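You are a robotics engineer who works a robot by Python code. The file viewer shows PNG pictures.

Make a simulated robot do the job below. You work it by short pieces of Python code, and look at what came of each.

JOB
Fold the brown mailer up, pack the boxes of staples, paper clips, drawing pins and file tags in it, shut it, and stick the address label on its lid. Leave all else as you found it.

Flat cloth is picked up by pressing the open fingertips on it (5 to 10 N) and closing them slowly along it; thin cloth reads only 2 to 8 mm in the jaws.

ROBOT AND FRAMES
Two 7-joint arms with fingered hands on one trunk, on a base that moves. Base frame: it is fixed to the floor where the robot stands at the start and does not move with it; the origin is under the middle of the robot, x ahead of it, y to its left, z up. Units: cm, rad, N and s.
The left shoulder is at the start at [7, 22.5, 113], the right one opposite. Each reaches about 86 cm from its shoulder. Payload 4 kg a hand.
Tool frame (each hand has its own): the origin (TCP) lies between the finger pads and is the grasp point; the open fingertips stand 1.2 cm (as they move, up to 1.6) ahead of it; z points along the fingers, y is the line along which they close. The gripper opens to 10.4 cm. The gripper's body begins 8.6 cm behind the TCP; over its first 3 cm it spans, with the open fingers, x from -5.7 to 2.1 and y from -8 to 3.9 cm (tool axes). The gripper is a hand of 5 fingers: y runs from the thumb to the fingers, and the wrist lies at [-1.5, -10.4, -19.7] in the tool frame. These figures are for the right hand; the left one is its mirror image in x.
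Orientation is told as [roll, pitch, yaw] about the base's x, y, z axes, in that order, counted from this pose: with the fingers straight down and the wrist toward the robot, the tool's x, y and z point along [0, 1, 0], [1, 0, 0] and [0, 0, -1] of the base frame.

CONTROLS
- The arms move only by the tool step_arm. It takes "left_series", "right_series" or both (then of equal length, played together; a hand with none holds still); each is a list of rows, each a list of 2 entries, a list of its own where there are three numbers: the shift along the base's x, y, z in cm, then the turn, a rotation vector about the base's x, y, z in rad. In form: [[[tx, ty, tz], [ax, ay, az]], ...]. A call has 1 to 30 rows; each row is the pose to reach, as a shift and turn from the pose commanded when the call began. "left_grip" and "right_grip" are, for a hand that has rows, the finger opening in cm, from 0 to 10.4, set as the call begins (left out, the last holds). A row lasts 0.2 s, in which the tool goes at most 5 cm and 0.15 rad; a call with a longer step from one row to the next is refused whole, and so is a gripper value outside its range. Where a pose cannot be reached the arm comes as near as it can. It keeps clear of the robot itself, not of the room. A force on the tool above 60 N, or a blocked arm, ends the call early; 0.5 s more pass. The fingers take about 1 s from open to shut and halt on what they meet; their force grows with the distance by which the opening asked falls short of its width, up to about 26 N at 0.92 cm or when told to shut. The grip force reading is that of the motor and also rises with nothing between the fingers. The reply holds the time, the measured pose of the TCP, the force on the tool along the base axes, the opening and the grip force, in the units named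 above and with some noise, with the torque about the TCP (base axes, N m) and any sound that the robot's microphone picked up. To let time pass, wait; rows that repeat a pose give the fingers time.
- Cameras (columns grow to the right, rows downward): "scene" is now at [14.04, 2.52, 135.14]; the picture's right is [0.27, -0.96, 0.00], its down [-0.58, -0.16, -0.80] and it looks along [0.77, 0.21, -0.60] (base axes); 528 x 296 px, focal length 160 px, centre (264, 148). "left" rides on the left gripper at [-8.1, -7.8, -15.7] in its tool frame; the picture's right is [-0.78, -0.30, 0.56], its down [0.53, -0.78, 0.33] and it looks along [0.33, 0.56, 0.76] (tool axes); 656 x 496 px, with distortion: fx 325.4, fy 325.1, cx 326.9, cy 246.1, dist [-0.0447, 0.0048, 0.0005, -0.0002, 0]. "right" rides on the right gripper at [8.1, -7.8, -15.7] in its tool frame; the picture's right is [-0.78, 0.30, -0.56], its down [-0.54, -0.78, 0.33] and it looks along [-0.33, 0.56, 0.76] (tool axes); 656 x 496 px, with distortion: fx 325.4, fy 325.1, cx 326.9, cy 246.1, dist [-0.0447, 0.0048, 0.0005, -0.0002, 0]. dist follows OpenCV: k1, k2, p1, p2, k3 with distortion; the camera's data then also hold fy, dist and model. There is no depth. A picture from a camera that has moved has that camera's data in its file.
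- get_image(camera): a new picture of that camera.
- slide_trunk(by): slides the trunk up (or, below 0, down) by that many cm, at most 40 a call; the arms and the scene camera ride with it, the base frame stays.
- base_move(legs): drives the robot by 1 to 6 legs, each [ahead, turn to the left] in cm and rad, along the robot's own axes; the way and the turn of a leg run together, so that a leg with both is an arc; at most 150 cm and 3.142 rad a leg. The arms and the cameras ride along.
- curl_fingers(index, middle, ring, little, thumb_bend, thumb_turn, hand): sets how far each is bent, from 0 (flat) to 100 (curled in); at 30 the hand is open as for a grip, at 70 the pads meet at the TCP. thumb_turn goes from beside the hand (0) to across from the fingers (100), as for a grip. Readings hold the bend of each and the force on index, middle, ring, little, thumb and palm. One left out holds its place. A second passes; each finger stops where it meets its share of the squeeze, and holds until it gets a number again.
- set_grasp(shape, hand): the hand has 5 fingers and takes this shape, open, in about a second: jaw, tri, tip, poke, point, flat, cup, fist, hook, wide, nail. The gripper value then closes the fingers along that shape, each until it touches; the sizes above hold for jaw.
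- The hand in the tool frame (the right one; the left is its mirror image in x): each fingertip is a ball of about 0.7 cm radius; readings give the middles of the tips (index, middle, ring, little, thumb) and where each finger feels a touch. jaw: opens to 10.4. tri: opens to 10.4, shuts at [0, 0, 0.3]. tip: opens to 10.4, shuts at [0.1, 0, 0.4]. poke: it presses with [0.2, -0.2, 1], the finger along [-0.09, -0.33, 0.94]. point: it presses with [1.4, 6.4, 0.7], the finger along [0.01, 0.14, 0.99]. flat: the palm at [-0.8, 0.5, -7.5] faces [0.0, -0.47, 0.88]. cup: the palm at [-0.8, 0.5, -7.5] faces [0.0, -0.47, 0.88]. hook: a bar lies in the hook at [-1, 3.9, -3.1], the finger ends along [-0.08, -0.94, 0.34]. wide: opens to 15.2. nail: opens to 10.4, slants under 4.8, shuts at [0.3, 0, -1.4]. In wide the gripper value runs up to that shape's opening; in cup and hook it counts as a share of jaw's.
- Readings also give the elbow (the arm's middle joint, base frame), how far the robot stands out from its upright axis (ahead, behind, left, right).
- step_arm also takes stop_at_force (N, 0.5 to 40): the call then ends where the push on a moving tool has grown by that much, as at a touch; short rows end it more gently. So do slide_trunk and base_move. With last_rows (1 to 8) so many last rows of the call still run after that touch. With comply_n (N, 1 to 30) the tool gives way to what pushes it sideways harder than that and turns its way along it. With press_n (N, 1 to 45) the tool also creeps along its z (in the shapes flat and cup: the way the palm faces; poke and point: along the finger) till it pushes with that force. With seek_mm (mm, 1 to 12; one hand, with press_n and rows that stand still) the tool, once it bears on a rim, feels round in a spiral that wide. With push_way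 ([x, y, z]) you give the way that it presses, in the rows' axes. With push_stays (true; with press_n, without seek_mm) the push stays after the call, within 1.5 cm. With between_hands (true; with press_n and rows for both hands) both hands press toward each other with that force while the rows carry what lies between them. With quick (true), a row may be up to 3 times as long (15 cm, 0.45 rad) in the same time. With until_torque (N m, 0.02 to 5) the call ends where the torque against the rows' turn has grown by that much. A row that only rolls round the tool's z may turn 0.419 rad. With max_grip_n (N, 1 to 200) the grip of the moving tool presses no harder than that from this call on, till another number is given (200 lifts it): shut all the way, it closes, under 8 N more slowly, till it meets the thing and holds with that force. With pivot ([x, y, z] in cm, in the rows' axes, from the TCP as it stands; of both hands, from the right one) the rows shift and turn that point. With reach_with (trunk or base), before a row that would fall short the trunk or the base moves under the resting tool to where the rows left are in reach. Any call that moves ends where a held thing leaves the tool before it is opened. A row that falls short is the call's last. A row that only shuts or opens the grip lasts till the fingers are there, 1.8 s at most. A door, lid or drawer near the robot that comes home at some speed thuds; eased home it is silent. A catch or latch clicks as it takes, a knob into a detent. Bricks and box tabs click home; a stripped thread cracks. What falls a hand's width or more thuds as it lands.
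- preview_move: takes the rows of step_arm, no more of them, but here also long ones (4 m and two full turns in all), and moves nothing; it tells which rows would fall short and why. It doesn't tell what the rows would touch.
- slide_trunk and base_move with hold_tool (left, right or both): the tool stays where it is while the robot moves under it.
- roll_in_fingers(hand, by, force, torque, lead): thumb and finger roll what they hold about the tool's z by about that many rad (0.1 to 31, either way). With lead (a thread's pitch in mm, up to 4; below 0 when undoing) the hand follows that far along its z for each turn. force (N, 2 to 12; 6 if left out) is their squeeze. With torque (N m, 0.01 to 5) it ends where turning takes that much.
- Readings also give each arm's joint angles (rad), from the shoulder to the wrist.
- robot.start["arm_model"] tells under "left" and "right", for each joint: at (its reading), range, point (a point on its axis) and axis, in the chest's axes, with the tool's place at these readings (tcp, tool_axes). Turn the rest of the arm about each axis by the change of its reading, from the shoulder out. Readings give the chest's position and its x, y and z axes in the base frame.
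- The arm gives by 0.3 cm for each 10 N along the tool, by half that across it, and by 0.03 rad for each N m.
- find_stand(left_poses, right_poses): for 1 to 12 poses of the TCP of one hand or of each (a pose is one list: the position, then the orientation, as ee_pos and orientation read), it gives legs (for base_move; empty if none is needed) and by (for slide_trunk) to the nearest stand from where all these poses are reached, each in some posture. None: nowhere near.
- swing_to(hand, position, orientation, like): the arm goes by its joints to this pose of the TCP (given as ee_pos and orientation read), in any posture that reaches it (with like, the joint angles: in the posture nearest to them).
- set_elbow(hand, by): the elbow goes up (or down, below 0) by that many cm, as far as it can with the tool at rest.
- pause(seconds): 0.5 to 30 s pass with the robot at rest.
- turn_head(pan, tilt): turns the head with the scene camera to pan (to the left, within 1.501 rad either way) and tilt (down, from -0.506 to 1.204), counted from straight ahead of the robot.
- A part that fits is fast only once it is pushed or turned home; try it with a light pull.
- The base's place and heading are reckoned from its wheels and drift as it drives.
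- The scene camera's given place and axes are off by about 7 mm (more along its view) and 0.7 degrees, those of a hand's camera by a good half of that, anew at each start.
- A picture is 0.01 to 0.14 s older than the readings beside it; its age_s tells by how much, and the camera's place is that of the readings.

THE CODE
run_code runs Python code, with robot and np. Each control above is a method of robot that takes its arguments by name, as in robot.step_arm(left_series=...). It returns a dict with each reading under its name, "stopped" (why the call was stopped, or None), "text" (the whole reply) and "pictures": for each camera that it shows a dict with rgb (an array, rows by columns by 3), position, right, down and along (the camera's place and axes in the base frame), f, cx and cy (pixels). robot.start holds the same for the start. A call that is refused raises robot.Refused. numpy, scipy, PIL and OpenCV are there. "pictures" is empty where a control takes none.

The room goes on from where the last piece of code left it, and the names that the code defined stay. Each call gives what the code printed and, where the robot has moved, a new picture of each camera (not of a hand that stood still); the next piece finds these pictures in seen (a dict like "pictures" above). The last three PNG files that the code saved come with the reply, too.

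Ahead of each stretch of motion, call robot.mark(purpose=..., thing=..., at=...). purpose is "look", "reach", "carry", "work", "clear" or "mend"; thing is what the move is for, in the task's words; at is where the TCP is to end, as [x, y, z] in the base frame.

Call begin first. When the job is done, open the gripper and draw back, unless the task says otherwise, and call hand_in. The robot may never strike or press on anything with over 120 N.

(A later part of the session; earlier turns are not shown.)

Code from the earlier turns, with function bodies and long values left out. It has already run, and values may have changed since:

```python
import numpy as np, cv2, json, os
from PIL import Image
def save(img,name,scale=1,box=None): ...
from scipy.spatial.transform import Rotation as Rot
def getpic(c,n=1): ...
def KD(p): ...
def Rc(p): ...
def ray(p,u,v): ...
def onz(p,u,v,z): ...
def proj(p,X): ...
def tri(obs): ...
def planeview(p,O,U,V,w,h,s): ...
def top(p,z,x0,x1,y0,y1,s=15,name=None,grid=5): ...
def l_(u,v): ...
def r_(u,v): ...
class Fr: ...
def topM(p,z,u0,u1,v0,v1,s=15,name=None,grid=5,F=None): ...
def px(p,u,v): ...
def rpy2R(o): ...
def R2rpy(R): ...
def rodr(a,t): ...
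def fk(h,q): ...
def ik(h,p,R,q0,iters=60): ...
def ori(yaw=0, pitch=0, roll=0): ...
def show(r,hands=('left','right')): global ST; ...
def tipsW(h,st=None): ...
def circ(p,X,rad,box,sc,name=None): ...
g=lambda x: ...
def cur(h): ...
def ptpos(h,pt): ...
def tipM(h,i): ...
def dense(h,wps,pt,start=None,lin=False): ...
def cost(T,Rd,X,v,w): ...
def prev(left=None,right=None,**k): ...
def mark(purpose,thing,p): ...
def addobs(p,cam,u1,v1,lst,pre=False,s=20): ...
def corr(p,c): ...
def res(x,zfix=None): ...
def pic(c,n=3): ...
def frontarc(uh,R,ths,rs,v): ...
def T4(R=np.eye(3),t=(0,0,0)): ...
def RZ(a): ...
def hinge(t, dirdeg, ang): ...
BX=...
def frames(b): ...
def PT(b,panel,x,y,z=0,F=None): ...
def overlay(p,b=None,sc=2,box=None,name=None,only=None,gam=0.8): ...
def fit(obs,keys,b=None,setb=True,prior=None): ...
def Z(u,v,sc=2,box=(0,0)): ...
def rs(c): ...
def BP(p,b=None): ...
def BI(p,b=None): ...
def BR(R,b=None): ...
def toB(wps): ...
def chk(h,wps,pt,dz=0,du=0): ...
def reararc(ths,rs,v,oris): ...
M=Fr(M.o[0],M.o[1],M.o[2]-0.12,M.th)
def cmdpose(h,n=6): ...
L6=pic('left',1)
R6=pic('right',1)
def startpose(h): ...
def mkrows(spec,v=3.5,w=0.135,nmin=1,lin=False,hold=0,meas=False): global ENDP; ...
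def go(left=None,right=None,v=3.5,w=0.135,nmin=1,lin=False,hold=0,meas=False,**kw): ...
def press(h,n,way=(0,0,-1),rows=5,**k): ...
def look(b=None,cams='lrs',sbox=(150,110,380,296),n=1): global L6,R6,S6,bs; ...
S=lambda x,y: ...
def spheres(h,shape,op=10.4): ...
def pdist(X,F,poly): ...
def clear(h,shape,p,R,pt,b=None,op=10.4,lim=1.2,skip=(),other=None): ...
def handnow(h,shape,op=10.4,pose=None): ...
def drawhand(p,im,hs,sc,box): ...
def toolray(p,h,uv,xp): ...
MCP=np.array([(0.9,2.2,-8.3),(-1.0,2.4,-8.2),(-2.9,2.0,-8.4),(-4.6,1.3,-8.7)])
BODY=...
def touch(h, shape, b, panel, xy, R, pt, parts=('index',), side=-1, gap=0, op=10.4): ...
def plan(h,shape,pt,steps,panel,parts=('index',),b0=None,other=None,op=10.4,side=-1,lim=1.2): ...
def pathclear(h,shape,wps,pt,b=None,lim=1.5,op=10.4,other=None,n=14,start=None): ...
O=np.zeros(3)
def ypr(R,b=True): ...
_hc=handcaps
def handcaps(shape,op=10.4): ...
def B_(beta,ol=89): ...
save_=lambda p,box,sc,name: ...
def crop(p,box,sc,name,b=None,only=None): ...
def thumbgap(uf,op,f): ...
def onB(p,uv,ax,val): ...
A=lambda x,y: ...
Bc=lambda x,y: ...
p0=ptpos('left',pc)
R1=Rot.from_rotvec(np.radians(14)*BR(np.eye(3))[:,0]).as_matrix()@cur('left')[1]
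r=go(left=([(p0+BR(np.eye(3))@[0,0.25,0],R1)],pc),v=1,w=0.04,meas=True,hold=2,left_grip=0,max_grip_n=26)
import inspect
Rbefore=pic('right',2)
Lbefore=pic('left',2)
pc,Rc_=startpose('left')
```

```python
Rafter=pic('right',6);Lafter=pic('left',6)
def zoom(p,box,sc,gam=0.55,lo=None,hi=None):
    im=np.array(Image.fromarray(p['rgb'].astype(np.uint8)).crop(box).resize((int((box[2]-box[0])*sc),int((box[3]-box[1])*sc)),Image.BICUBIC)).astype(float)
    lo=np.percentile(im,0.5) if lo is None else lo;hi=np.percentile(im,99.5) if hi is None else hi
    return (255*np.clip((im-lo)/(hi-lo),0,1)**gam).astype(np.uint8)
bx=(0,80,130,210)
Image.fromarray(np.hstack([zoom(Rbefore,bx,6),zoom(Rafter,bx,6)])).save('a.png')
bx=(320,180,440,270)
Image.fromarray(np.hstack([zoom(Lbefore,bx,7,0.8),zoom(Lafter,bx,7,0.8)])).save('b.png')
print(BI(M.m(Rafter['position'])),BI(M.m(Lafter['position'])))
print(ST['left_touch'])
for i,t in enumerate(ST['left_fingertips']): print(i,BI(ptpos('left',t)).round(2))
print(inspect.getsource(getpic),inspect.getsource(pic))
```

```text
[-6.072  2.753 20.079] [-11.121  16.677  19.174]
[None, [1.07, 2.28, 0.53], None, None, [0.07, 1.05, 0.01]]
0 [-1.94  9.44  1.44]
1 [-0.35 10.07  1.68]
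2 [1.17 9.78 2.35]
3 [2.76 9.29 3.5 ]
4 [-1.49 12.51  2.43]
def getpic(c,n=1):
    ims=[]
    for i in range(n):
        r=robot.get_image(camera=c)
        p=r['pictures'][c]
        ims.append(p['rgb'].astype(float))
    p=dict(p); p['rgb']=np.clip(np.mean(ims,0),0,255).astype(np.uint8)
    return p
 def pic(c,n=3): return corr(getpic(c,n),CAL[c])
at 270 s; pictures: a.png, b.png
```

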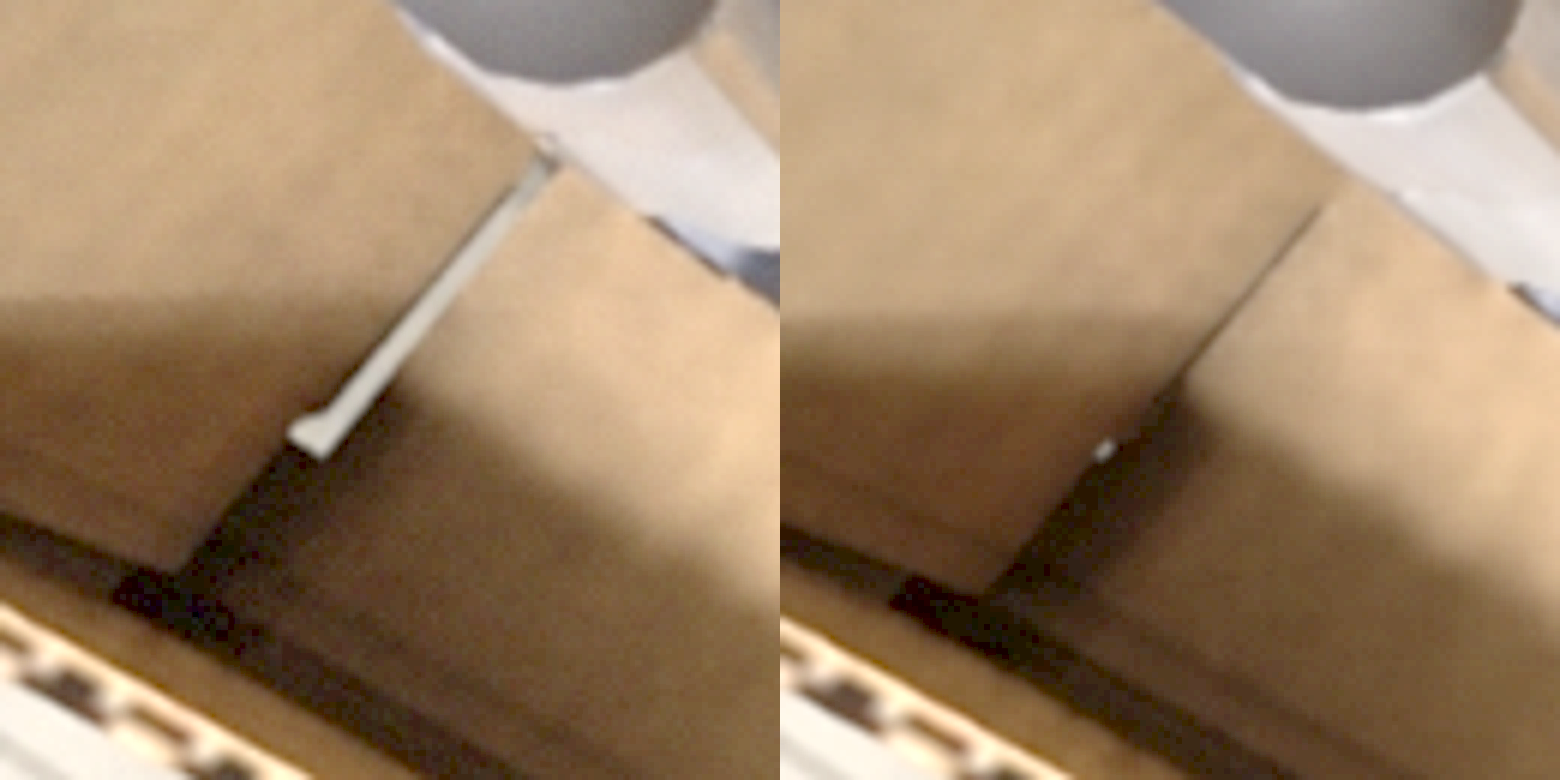

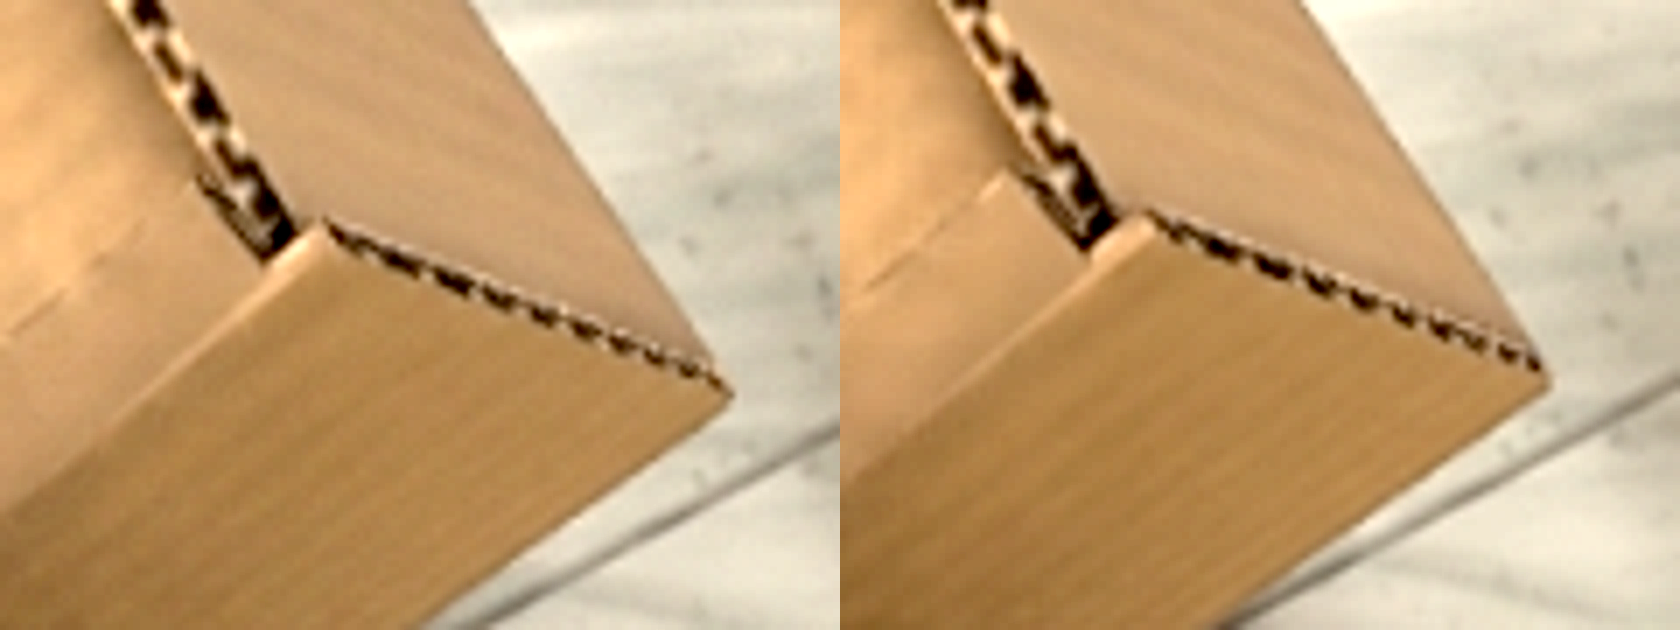

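```python
show(robot.curl_fingers(index=46,middle=46,ring=46,little=46,hand='left'))
print(ST['left_fingertips'],ST['left_bend'],ST['left_touch'])
Raft2=pic('right',6);Laft2=pic('left',6)
bx=(0,80,130,210)
Image.fromarray(np.hstack([zoom(Rafter,bx,6),zoom(Raft2,bx,6)])).save('a.png')
bx=(320,180,440,270)
Image.fromarray(np.hstack([zoom(Lafter,bx,7,0.8),zoom(Laft2,bx,7,0.8)])).save('b.png')
```

```text
t 271.6 stopped: None
  left M [-14.43  13.16   2.54] F [ 0.2 -1.1 -0.2] w 2.0 ff [1.2, 0.0, 0.0, 0.0, 0.1, 0.0]
  right M [-16.57  -4.88   3.31] F [ 0.2 -2.  13.7] w 8.84 ff [2.9, 10.9, 0.0, 0.0, 0.9, 0.0]
[[-0.62, 3.69, 0.46], [1.11, 3.79, 0.44], [2.77, 3.88, 0.02], [4.19, 4.05, -1.15], [-0.06, 0.35, 0.27]] [46.0, 46.0, 46.0, 46.0, 73.0, 100.0] [[-0.64, 3.17, 0.63], None, None, None, None]
at 272 s; pictures: scene, left, a.png, b.png
```

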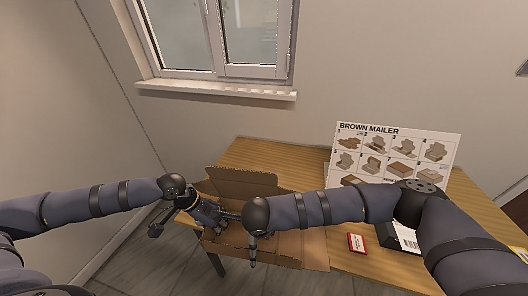

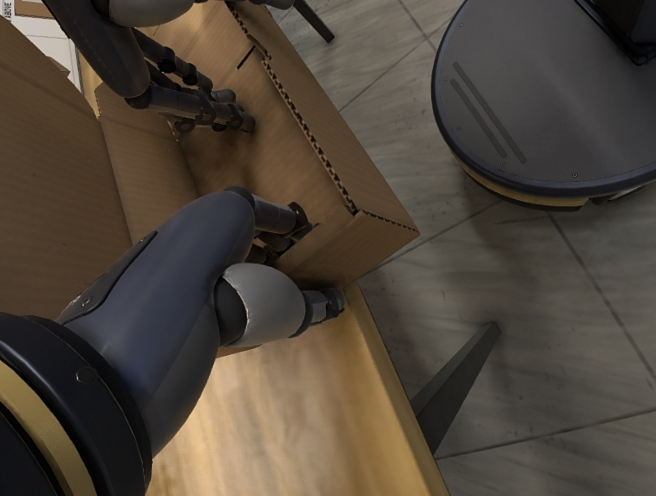

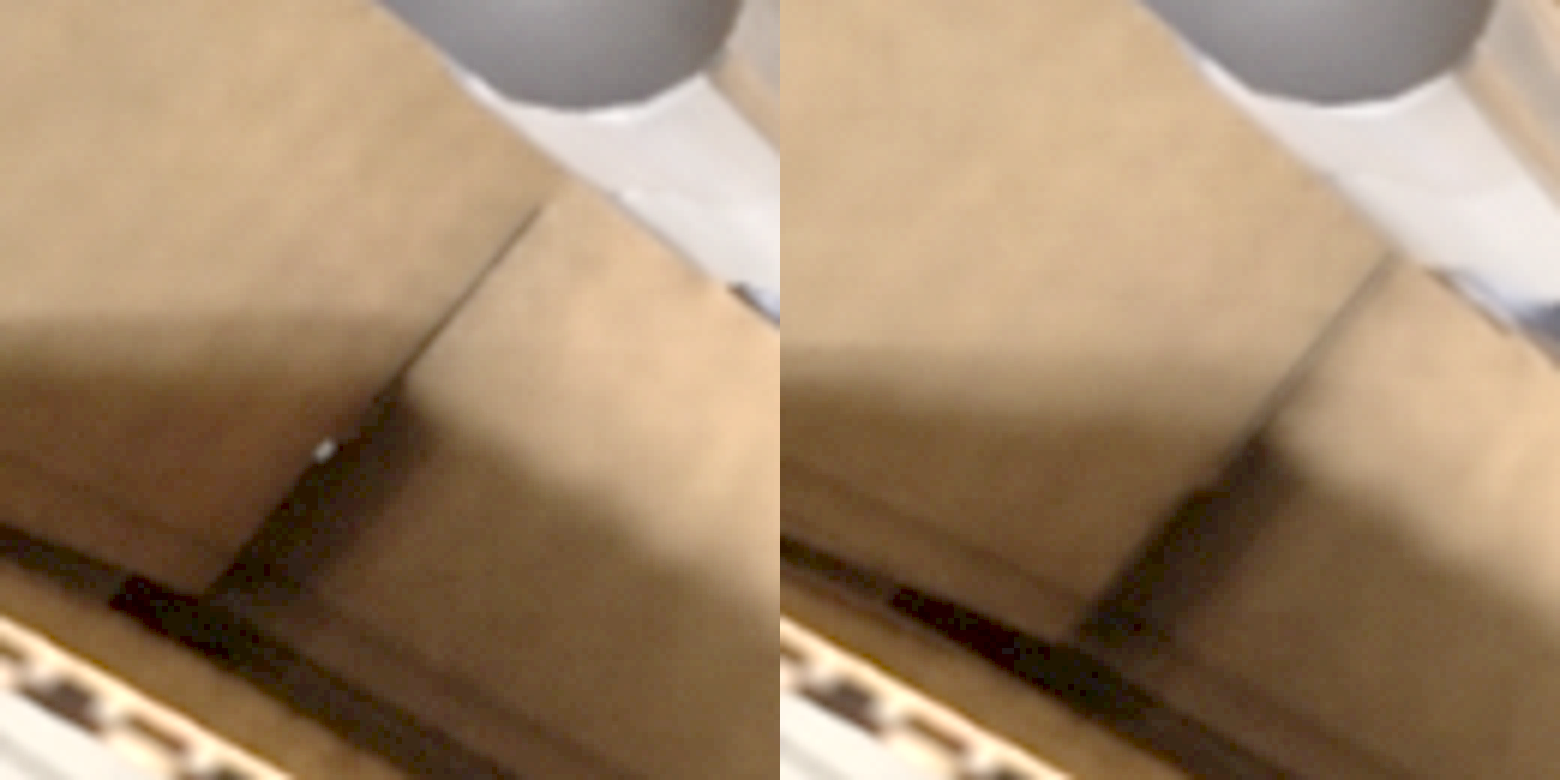

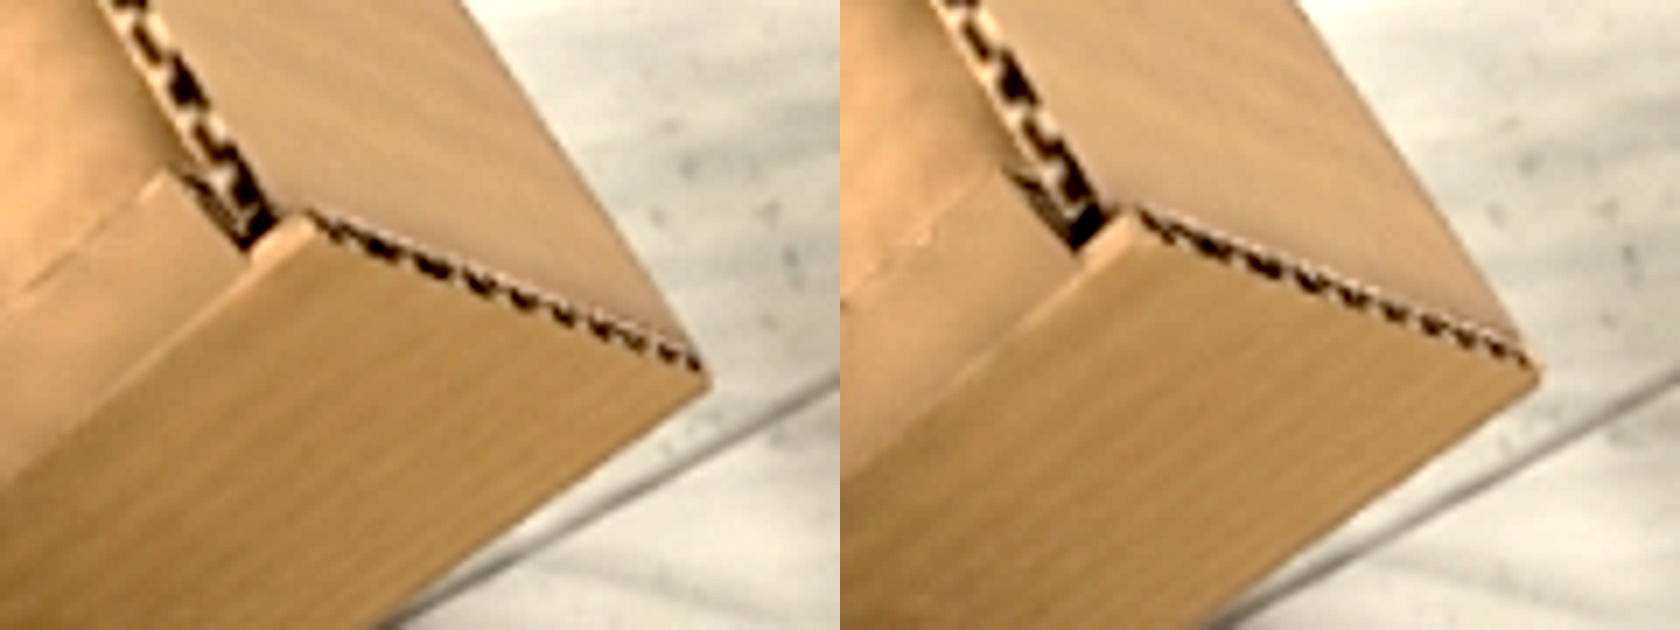

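```python
_hc0=handcaps
PI=np.array([1.4,6.3,0.0])
def handcaps(shape,op=10.4):
    if shape=='point0':
        C=_hc('point',op);i=len(BODY);del C[i]
        k=np.array([1.15,5.2,-4.6])
        return C+[('index',MCP[0],1.1,k,0.95),('index',k,0.95,PI,0.72)]
    return _hc0(shape,op)
BN={**BX,'u':-9.4,'v':0.7,'yaw':-6.4}
pL,RL=cur('left');pLb=BI(pL);RLb=BR(np.eye(3)).T@RL
pLn=BP(pLb,BN);RLn=BR(RLb,BN)
print(pLb,ypr(RL),pLn)
oth=handnow('left','jaw',1.5,(pLn,RLn))
for uu in(-5.3,-5.8):
  for o in[(30,-20,0),(45,-20,0),(60,-20,0),(45,-10,0),(45,-15,15),(60,-15,15),(75,-15,-15),(60,-15,-15),(45,-15,-15)]:
    p=BP([uu,11.0,8.75],BN);R=BR(ori(*o),BN)
    print(uu,o,clear('right','point0',p,R,PI,BN,other=oth,lim=3.0,skip=('sl','il','ol','efl')),end=' ');chk('right',[(p,R)],PI)
chk('left',[(pLn,RLn)],O)
```

```text
[-1.383 12.684  2.541] [-89.4 -14.3   6.1] [-9.361 13.46   2.541]
-5.3 (30, -20, 0) {'index/hand': -0.8, 'fist/hand': 1.4, 'index/f': 1.5, 'palm/hand': 1.7, 'thumb/hand': 2.0} ['d50 m0.02 X0.4']
-5.3 (45, -20, 0) {'index/hand': -0.8, 'fist/hand': 0.9, 'index/f': 1.5, 'palm/hand': 1.5, 'thumb/hand': 1.8} ['d50 m0.08']
-5.3 (60, -20, 0) {'index/hand': -0.8, 'fist/hand': 0.3, 'palm/hand': 1.3, 'index/f': 1.5, 'thumb/hand': 1.5} ['d50 m0.12']
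-5.3 (45, -10, 0) {'index/hand': -0.2, 'fist/hand': 1.4, 'index/f': 1.5, 'thumb/hand': 2.2, 'palm/hand': 2.9} ['d46 m0.13']
-5.3 (45, -15, 15) {'index/hand': -1.0, 'fist/hand': 1.0, 'index/f': 1.5, 'thumb/hand': 1.6, 'palm/hand': 2.5} ['d46 m0.25']
-5.3 (60, -15, 15) {'index/hand': -1.3, 'fist/hand': 0.3, 'thumb/hand': 1.1, 'index/f': 1.5, 'palm/hand': 2.0} ['d47 m0.28']
-5.3 (75, -15, -15) {'fist/hand': 0.4, 'index/hand': 0.6, 'index/f': 1.5, 'palm/hand': 1.7, 'thumb/hand': 1.8} ['d48 m0.12']
-5.3 (60, -15, -15) {'index/hand': 0.5, 'fist/hand': 0.9, 'index/f': 1.5, 'palm/hand': 2.0, 'thumb/hand': 2.2} ['d48 m0.04']
-5.3 (45, -15, -15) {'index/hand': 0.3, 'fist/hand': 1.4, 'index/f': 1.5, 'palm/hand': 2.2, 'thumb/hand': 2.5} ['d50 m0.02 X3.5']
-5.8 (30, -20, 0) {'index/hand': -0.4, 'index/f': 1.1, 'fist/hand': 1.8, 'palm/hand': 2.1, 'thumb/hand': 2.5} ['d50 m0.02 X0.6']
-5.8 (45, -20, 0) {'index/hand': -0.3, 'index/f': 1.1, 'fist/hand': 1.3, 'palm/hand': 1.9, 'thumb/hand': 2.3} ['d49 m0.07']
-5.8 (60, -20, 0) {'index/hand': -0.3, 'fist/hand': 0.6, 'index/f': 1.1, 'palm/hand': 1.6, 'thumb/hand': 2.0} ['d50 m0.12']
-5.8 (45, -10, 0) {'index/hand': 0.3, 'index/f': 1.1, 'fist/hand': 1.8, 'thumb/hand': 2.7} ['d46 m0.12']
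-5.8 (45, -15, 15) {'index/hand': -0.6, 'index/f': 1.1, 'fist/hand': 1.3, 'thumb/hand': 2.1, 'palm/hand': 2.7} ['d46 m0.24']
-5.8 (60, -15, 15) {'index/hand': -0.9, 'fist/hand': 0.5, 'index/f': 1.1, 'thumb/hand': 1.6, 'palm/hand': 2.1} ['d47 m0.28']
-5.8 (75, -15, -15) {'fist/hand': 0.7, 'index/f': 1.1, 'index/hand': 1.1, 'palm/hand': 2.0, 'thumb/hand': 2.3} ['d48 m0.11']
-5.8 (60, -15, -15) {'index/hand': 1.0, 'index/f': 1.1, 'fist/hand': 1.3, 'palm/hand': 2.3, 'thumb/hand': 2.7} ['d48 m0.03']
-5.8 (45, -15, -15) {'index/hand': 0.8, 'index/f': 1.1, 'fist/hand': 1.8, 'palm/hand': 2.6, 'thumb/hand': 3.0} ['d50 m0.02 X3.8']
['d38 m0.51']
at 272 s; pictures: none, as the robot has not moved
```

```python
for ul,ro in[(-1.4,6),(-0.4,6),(-0.4,2),(0.4,4),(0.4,0),(-1.0,0)]:
    pl=BP([ul,12.68,2.5],BN);Rl=BR(ori(-90,-14,ro),BN)
    print(ul,ro,clear('left','jaw',pl,Rl,O,BN,op=1.5,lim=2.5,skip=('sl','il','ol','efl','erl','base')))
    oth=handnow('left','jaw',1.5,(pl,Rl))
    for o in[(50,-10,0),(65,-10,-5),(75,-15,-10)]:
        p=BP([-5.6,11.0,8.75],BN);R=BR(ori(*o),BN)
        print('    ',o,clear('right','point0',p,R,PI,BN,other=oth,lim=3.0,skip=('sl','il','ol','efl','f')),end=' ');chk('right',[(p,R)],PI)
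```

```text
-1.4 6 {'ftip/table': 1.0, 'ttip/table': 1.9, 'wrist/dl': 2.3, 'palm/dl': 2.4}
     (50, -10, 0) {'index/hand': 0.1, 'fist/hand': 1.5, 'thumb/hand': 2.4} ['d46 m0.15']
     (65, -10, -5) {'index/hand': 0.3, 'fist/hand': 0.9, 'thumb/hand': 2.1, 'palm/hand': 2.8} ['d46 m0.18']
     (75, -15, -10) {'index/hand': 0.5, 'fist/hand': 0.5, 'palm/hand': 1.8, 'thumb/hand': 1.9} ['d48 m0.14']
-0.4 6 {'ftip/table': 1.0, 'wrist/dl': 1.3, 'palm/dl': 1.4, 'ttip/table': 1.9}
     (50, -10, 0) {'index/hand': 1.1, 'fist/hand': 2.2} ['d46 m0.15']
     (65, -10, -5) {'index/hand': 1.3, 'fist/hand': 1.6} ['d46 m0.18']
     (75, -15, -10) {'fist/hand': 0.9, 'index/hand': 1.5, 'palm/hand': 2.3, 'thumb/hand': 2.9} ['d48 m0.14']
-0.4 2 {'wrist/dl': 0.2, 'palm/dl': 0.6, 'ftip/table': 1.1, 'palm/lid': 1.9, 'ttip/table': 1.9, 'fing/lid': 2.2, 'fing/dl': 2.4}
     (50, -10, 0) {'index/hand': 1.8, 'fist/hand': 2.7} ['d46 m0.15']
     (65, -10, -5) {'fist/hand': 1.8, 'index/hand': 2.0} ['d46 m0.18']
     (75, -15, -10) {'fist/hand': 1.2, 'index/hand': 2.3, 'palm/hand': 2.8} ['d48 m0.14']
0.4 4 {'wrist/dl': -0.1, 'palm/dl': 0.2, 'ftip/table': 1.0, 'palm/lid': 1.4, 'fing/lid': 1.7, 'fing/dl': 1.9, 'ttip/table': 1.9, 'ftip/r': 2.5}
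     (50, -10, 0) {'index/hand': 2.2} ['d46 m0.15']
     (65, -10, -5) {'fist/hand': 2.1, 'index/hand': 2.5} ['d46 m0.18']
     (75, -15, -10) {'fist/hand': 1.4, 'index/hand': 2.7, 'palm/hand': 2.9} ['d48 m0.14']
0.4 0 {'wrist/dl': -1.2, 'palm/dl': -0.6, 'palm/lid': 0.8, 'ftip/table': 1.0, 'fing/lid': 1.1, 'fing/dl': 1.4, 'ttip/table': 1.9, 'wrist/lid': 2.1, 'ftip/r': 2.2, 'fing/r': 2.2, 'ftip/lid': 2.3}
     (50, -10, 0) {'index/hand': 3.0} ['d46 m0.15']
     (65, -10, -5) {'fist/hand': 2.5} ['d46 m0.18']
     (75, -15, -10) {'fist/hand': 1.9} ['d48 m0.14']
-1.0 0 {'wrist/dl': 0.2, 'palm/dl': 0.7, 'ftip/table': 1.0, 'ttip/table': 1.9, 'palm/lid': 2.1, 'fing/lid': 2.5}
     (50, -10, 0) {'index/hand': 1.6, 'fist/hand': 2.5} ['d46 m0.15']
     (65, -10, -5) {'fist/hand': 1.7, 'index/hand': 1.8} ['d46 m0.18']
     (75, -15, -10) {'fist/hand': 1.0, 'index/hand': 2.0, 'palm/hand': 2.7} ['d48 m0.14']
at 272 s; pictures: none, as the robot has not moved
```

```python
pl=BP([-0.4,12.6,2.55]);Rl=BR(ori(-90,-14,5))
mark('work','left side wall of the mailer',pl)
go(left=([(pl,Rl)],O),nmin=2,meas=True)
go(left=([(pl,Rl)],O),nmin=1,left_grip=0,max_grip_n=14)
print(ST['left_fingertips'],ST['left_touch'])
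pR,RR=cur('right');b=BI(pR)
wps=toB([([b[0]-0.3,b[1],9],ori(0,-22)),([b[0]-3,b[1]+1.5,14.5],ori(25,-16))])
pathclear('right','jaw',wps,O,op=9.3,other=handnow('left','jaw',1.5),start=cur('right'));chk('right',wps,O)
```

```text
t 272.7 stopped: None
  left M [-13.54  13.29   2.66] F [-0.7 -1.2  0. ] w 2.21 ff [0.0, 1.3, 0.1, 0.0, 0.4, 0.0]
  right M [-16.57  -4.88   3.31] F [ 1.  -3.5 14.7] w 8.84 ff [2.8, 10.9, 0.0, 0.0, 0.8, 0.0]
  > left joints allow a turn about the tool's z of: [2.618, -2.094]
t 273.6 stopped: None
  left M [-13.42  13.3    2.42] F [-1.8  4.6  1.2] w 1.88 ff [1.0, 0.0, 0.0, 0.1, 6.1, 0.0]
  right M [-16.47  -4.87   3.36] F [ 1.4 -3.1 13.8] w 8.84 ff [3.2, 10.7, 0.0, 0.0, 0.8, 0.0]
  > left joints allow a turn about the tool's z of: [2.793, -2.094]
[[-0.59, 3.41, 0.43], [1.07, 3.35, 0.44], [2.84, 3.27, 0.01], [4.23, 3.48, -1.14], [-0.13, 0.35, 0.22]] [[-0.61, 2.82, 0.52], None, None, None, [-0.09, 0.94, 0.07]]
clearance {'ftip/base': (0.7, 0.04), 'ftip/table': (0.8, 0.04), 'ttip/f': (0.9, 0.04), 'thumb/f': (1.2, 0.04)}
['d41 m0.38', 'd37 m0.37']
at 274 s; pictures: scene, left
```

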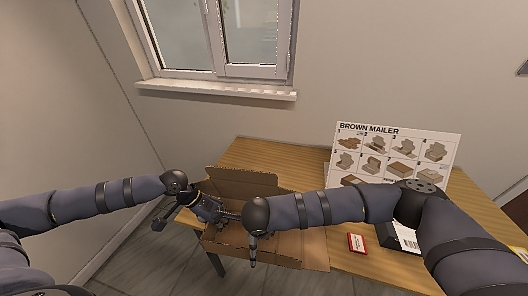

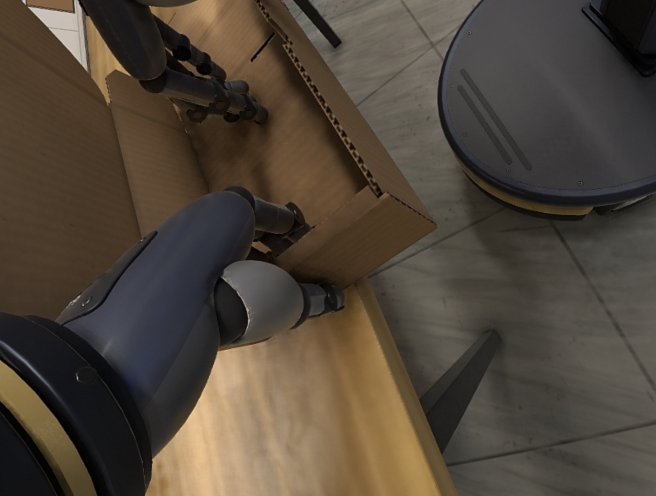

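```python
show(robot.curl_fingers(index=66,middle=66,ring=66,little=56,hand='left'))
print(ST['left_fingertips'],ST['left_bend'],ST['left_touch'])
Rc3=pic('right',4);Lc3=pic('left',4)
Image.fromarray(np.hstack([zoom(Rbefore,(0,80,130,210),6),zoom(Rc3,(0,80,130,210),6)])).save('a.png')
Image.fromarray(zoom(Lc3,(320,160,450,260),9,0.8)).save('b.png')
```

```text
t 274.9 stopped: None
  left M [-13.44  13.35   2.4 ] F [-2.4  3.7  1.4] w 0.82 ff [1.1, 2.3, 2.6, 0.1, 9.5, 0.0]
  right M [-16.46  -4.84   3.37] F [ 1.5 -3.8 12.7] w 8.84 ff [3.0, 9.6, 0.0, 0.0, 1.0, 0.0]
[[-0.69, 2.7, 0.49], [1.3, 2.71, 0.66], [3.02, 2.55, 0.31], [4.19, 2.81, -1.19], [0.01, 0.47, 0.14]] [54.0, 53.0, 55.0, 56.0, 70.0, 100.0] [[-0.66, 2.08, 0.72], [1.32, 2.29, 0.79], [3.03, 2.07, 0.4], None, [-0.03, 1.04, 0.02]]
at 275 s; pictures: scene, left, a.png, b.png
```

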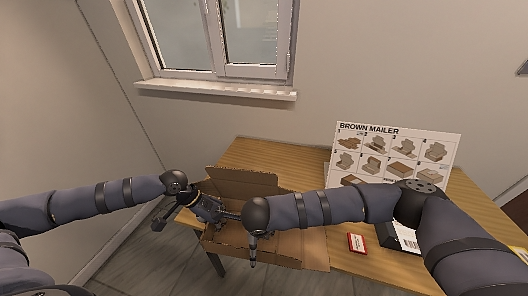

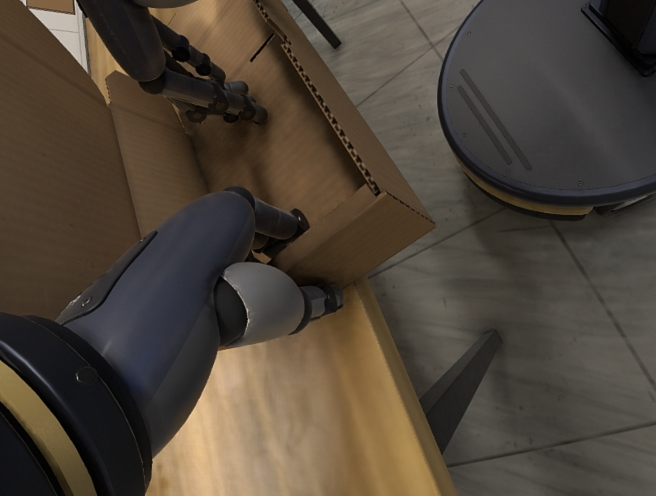

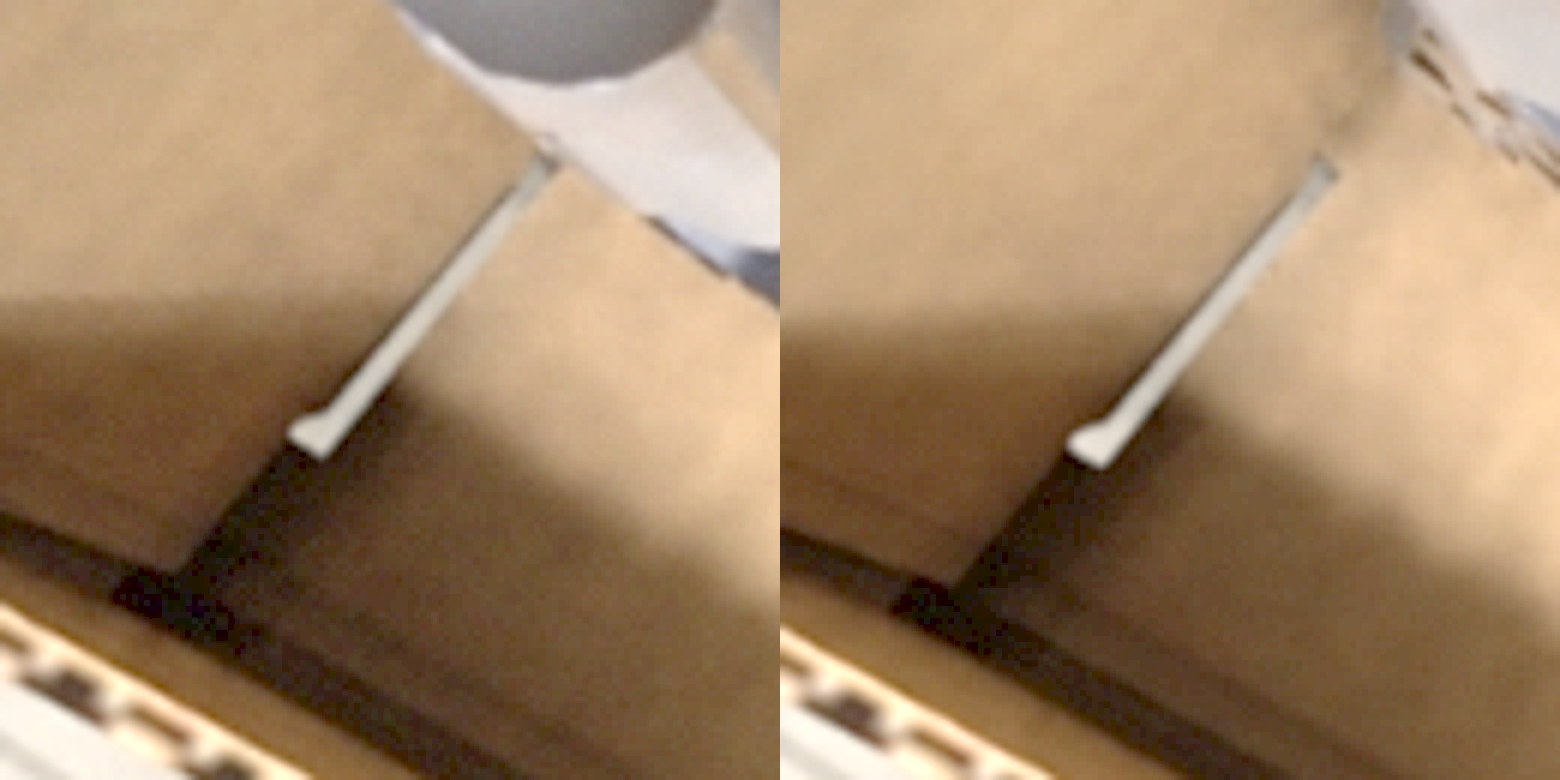

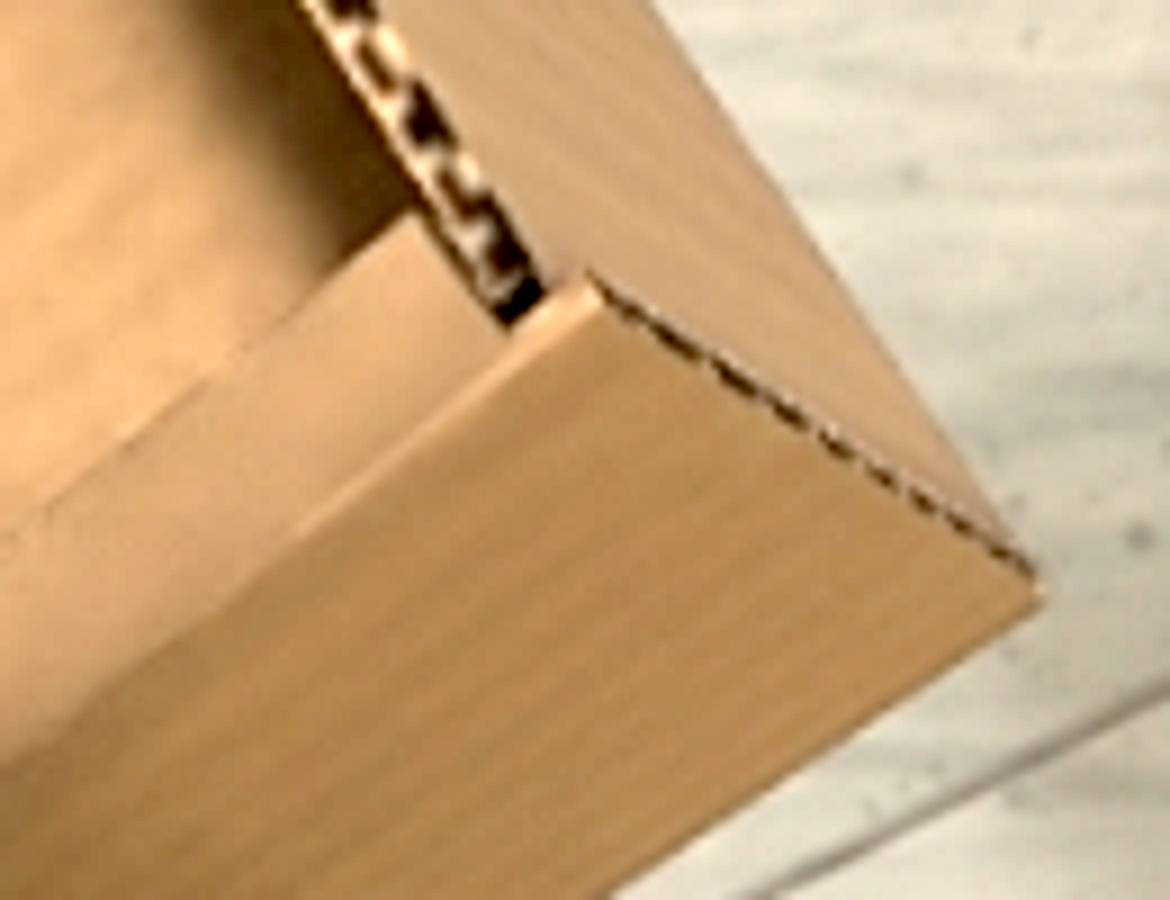

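```python
pR,RR=cur('right');b=BI(pR)
wps=toB([([b[0]-0.3,b[1],9],ori(0,-22)),([b[0]-3,b[1]+1.5,14.5],ori(25,-16))])
mark('reach','top strip of the left side wall',wps[-1][0])
go(right=(wps,O),meas=True)
show(robot.set_grasp(shape='point',hand='right'))
print(ST['right_fingertips'],ST['right_bend'])
look(BX)
```

```text
t 275.8 stopped: stopped in row 3 (right hand): the held thing left the tool; the commanded pose is now the measured one
  left M [-13.34  13.25   2.51] F [-0.1  0.1  0.1] w 0.81 ff [3.1, 3.1, 2.1, 0.0, 8.2, 0.0]
  right M [-16.6   -4.99   4.75] F [-0.   0.4  0. ] w 9.53 ff [0.0, 0.1, 0.0, 0.0, 0.0, 0.1]
  > right joints allow a turn about the tool's z of: [1.222, -3.316]
  > stopped in row 3 (right hand): the held thing left the tool; the commanded pose is now the measured one
t 277.4 stopped: None
  left M [-13.39  12.67   2.71] F [ 2.1 -9.7  1.6] w 0.92 ff [1.5, 7.0, 8.1, 0.0, 5.8, 0.0]
  right M [-16.97  -4.66   4.58] F [-3.1  9.9 -2.5] w 0.01 ff [3.0, 13.9, 6.9, 0.0, 24.3, 0.0]
[[1.37, 6.34, -0.09], [-1.03, -0.49, -4.93], [-2.46, -0.84, -5.93], [-3.78, -1.11, -5.97], [3.65, 0.31, -0.69]] [28.0, 94.0, 97.0, 95.0, 84.0, 56.0]
at 277 s; pictures: scene, right, left, l.png, r.png, s.png
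```

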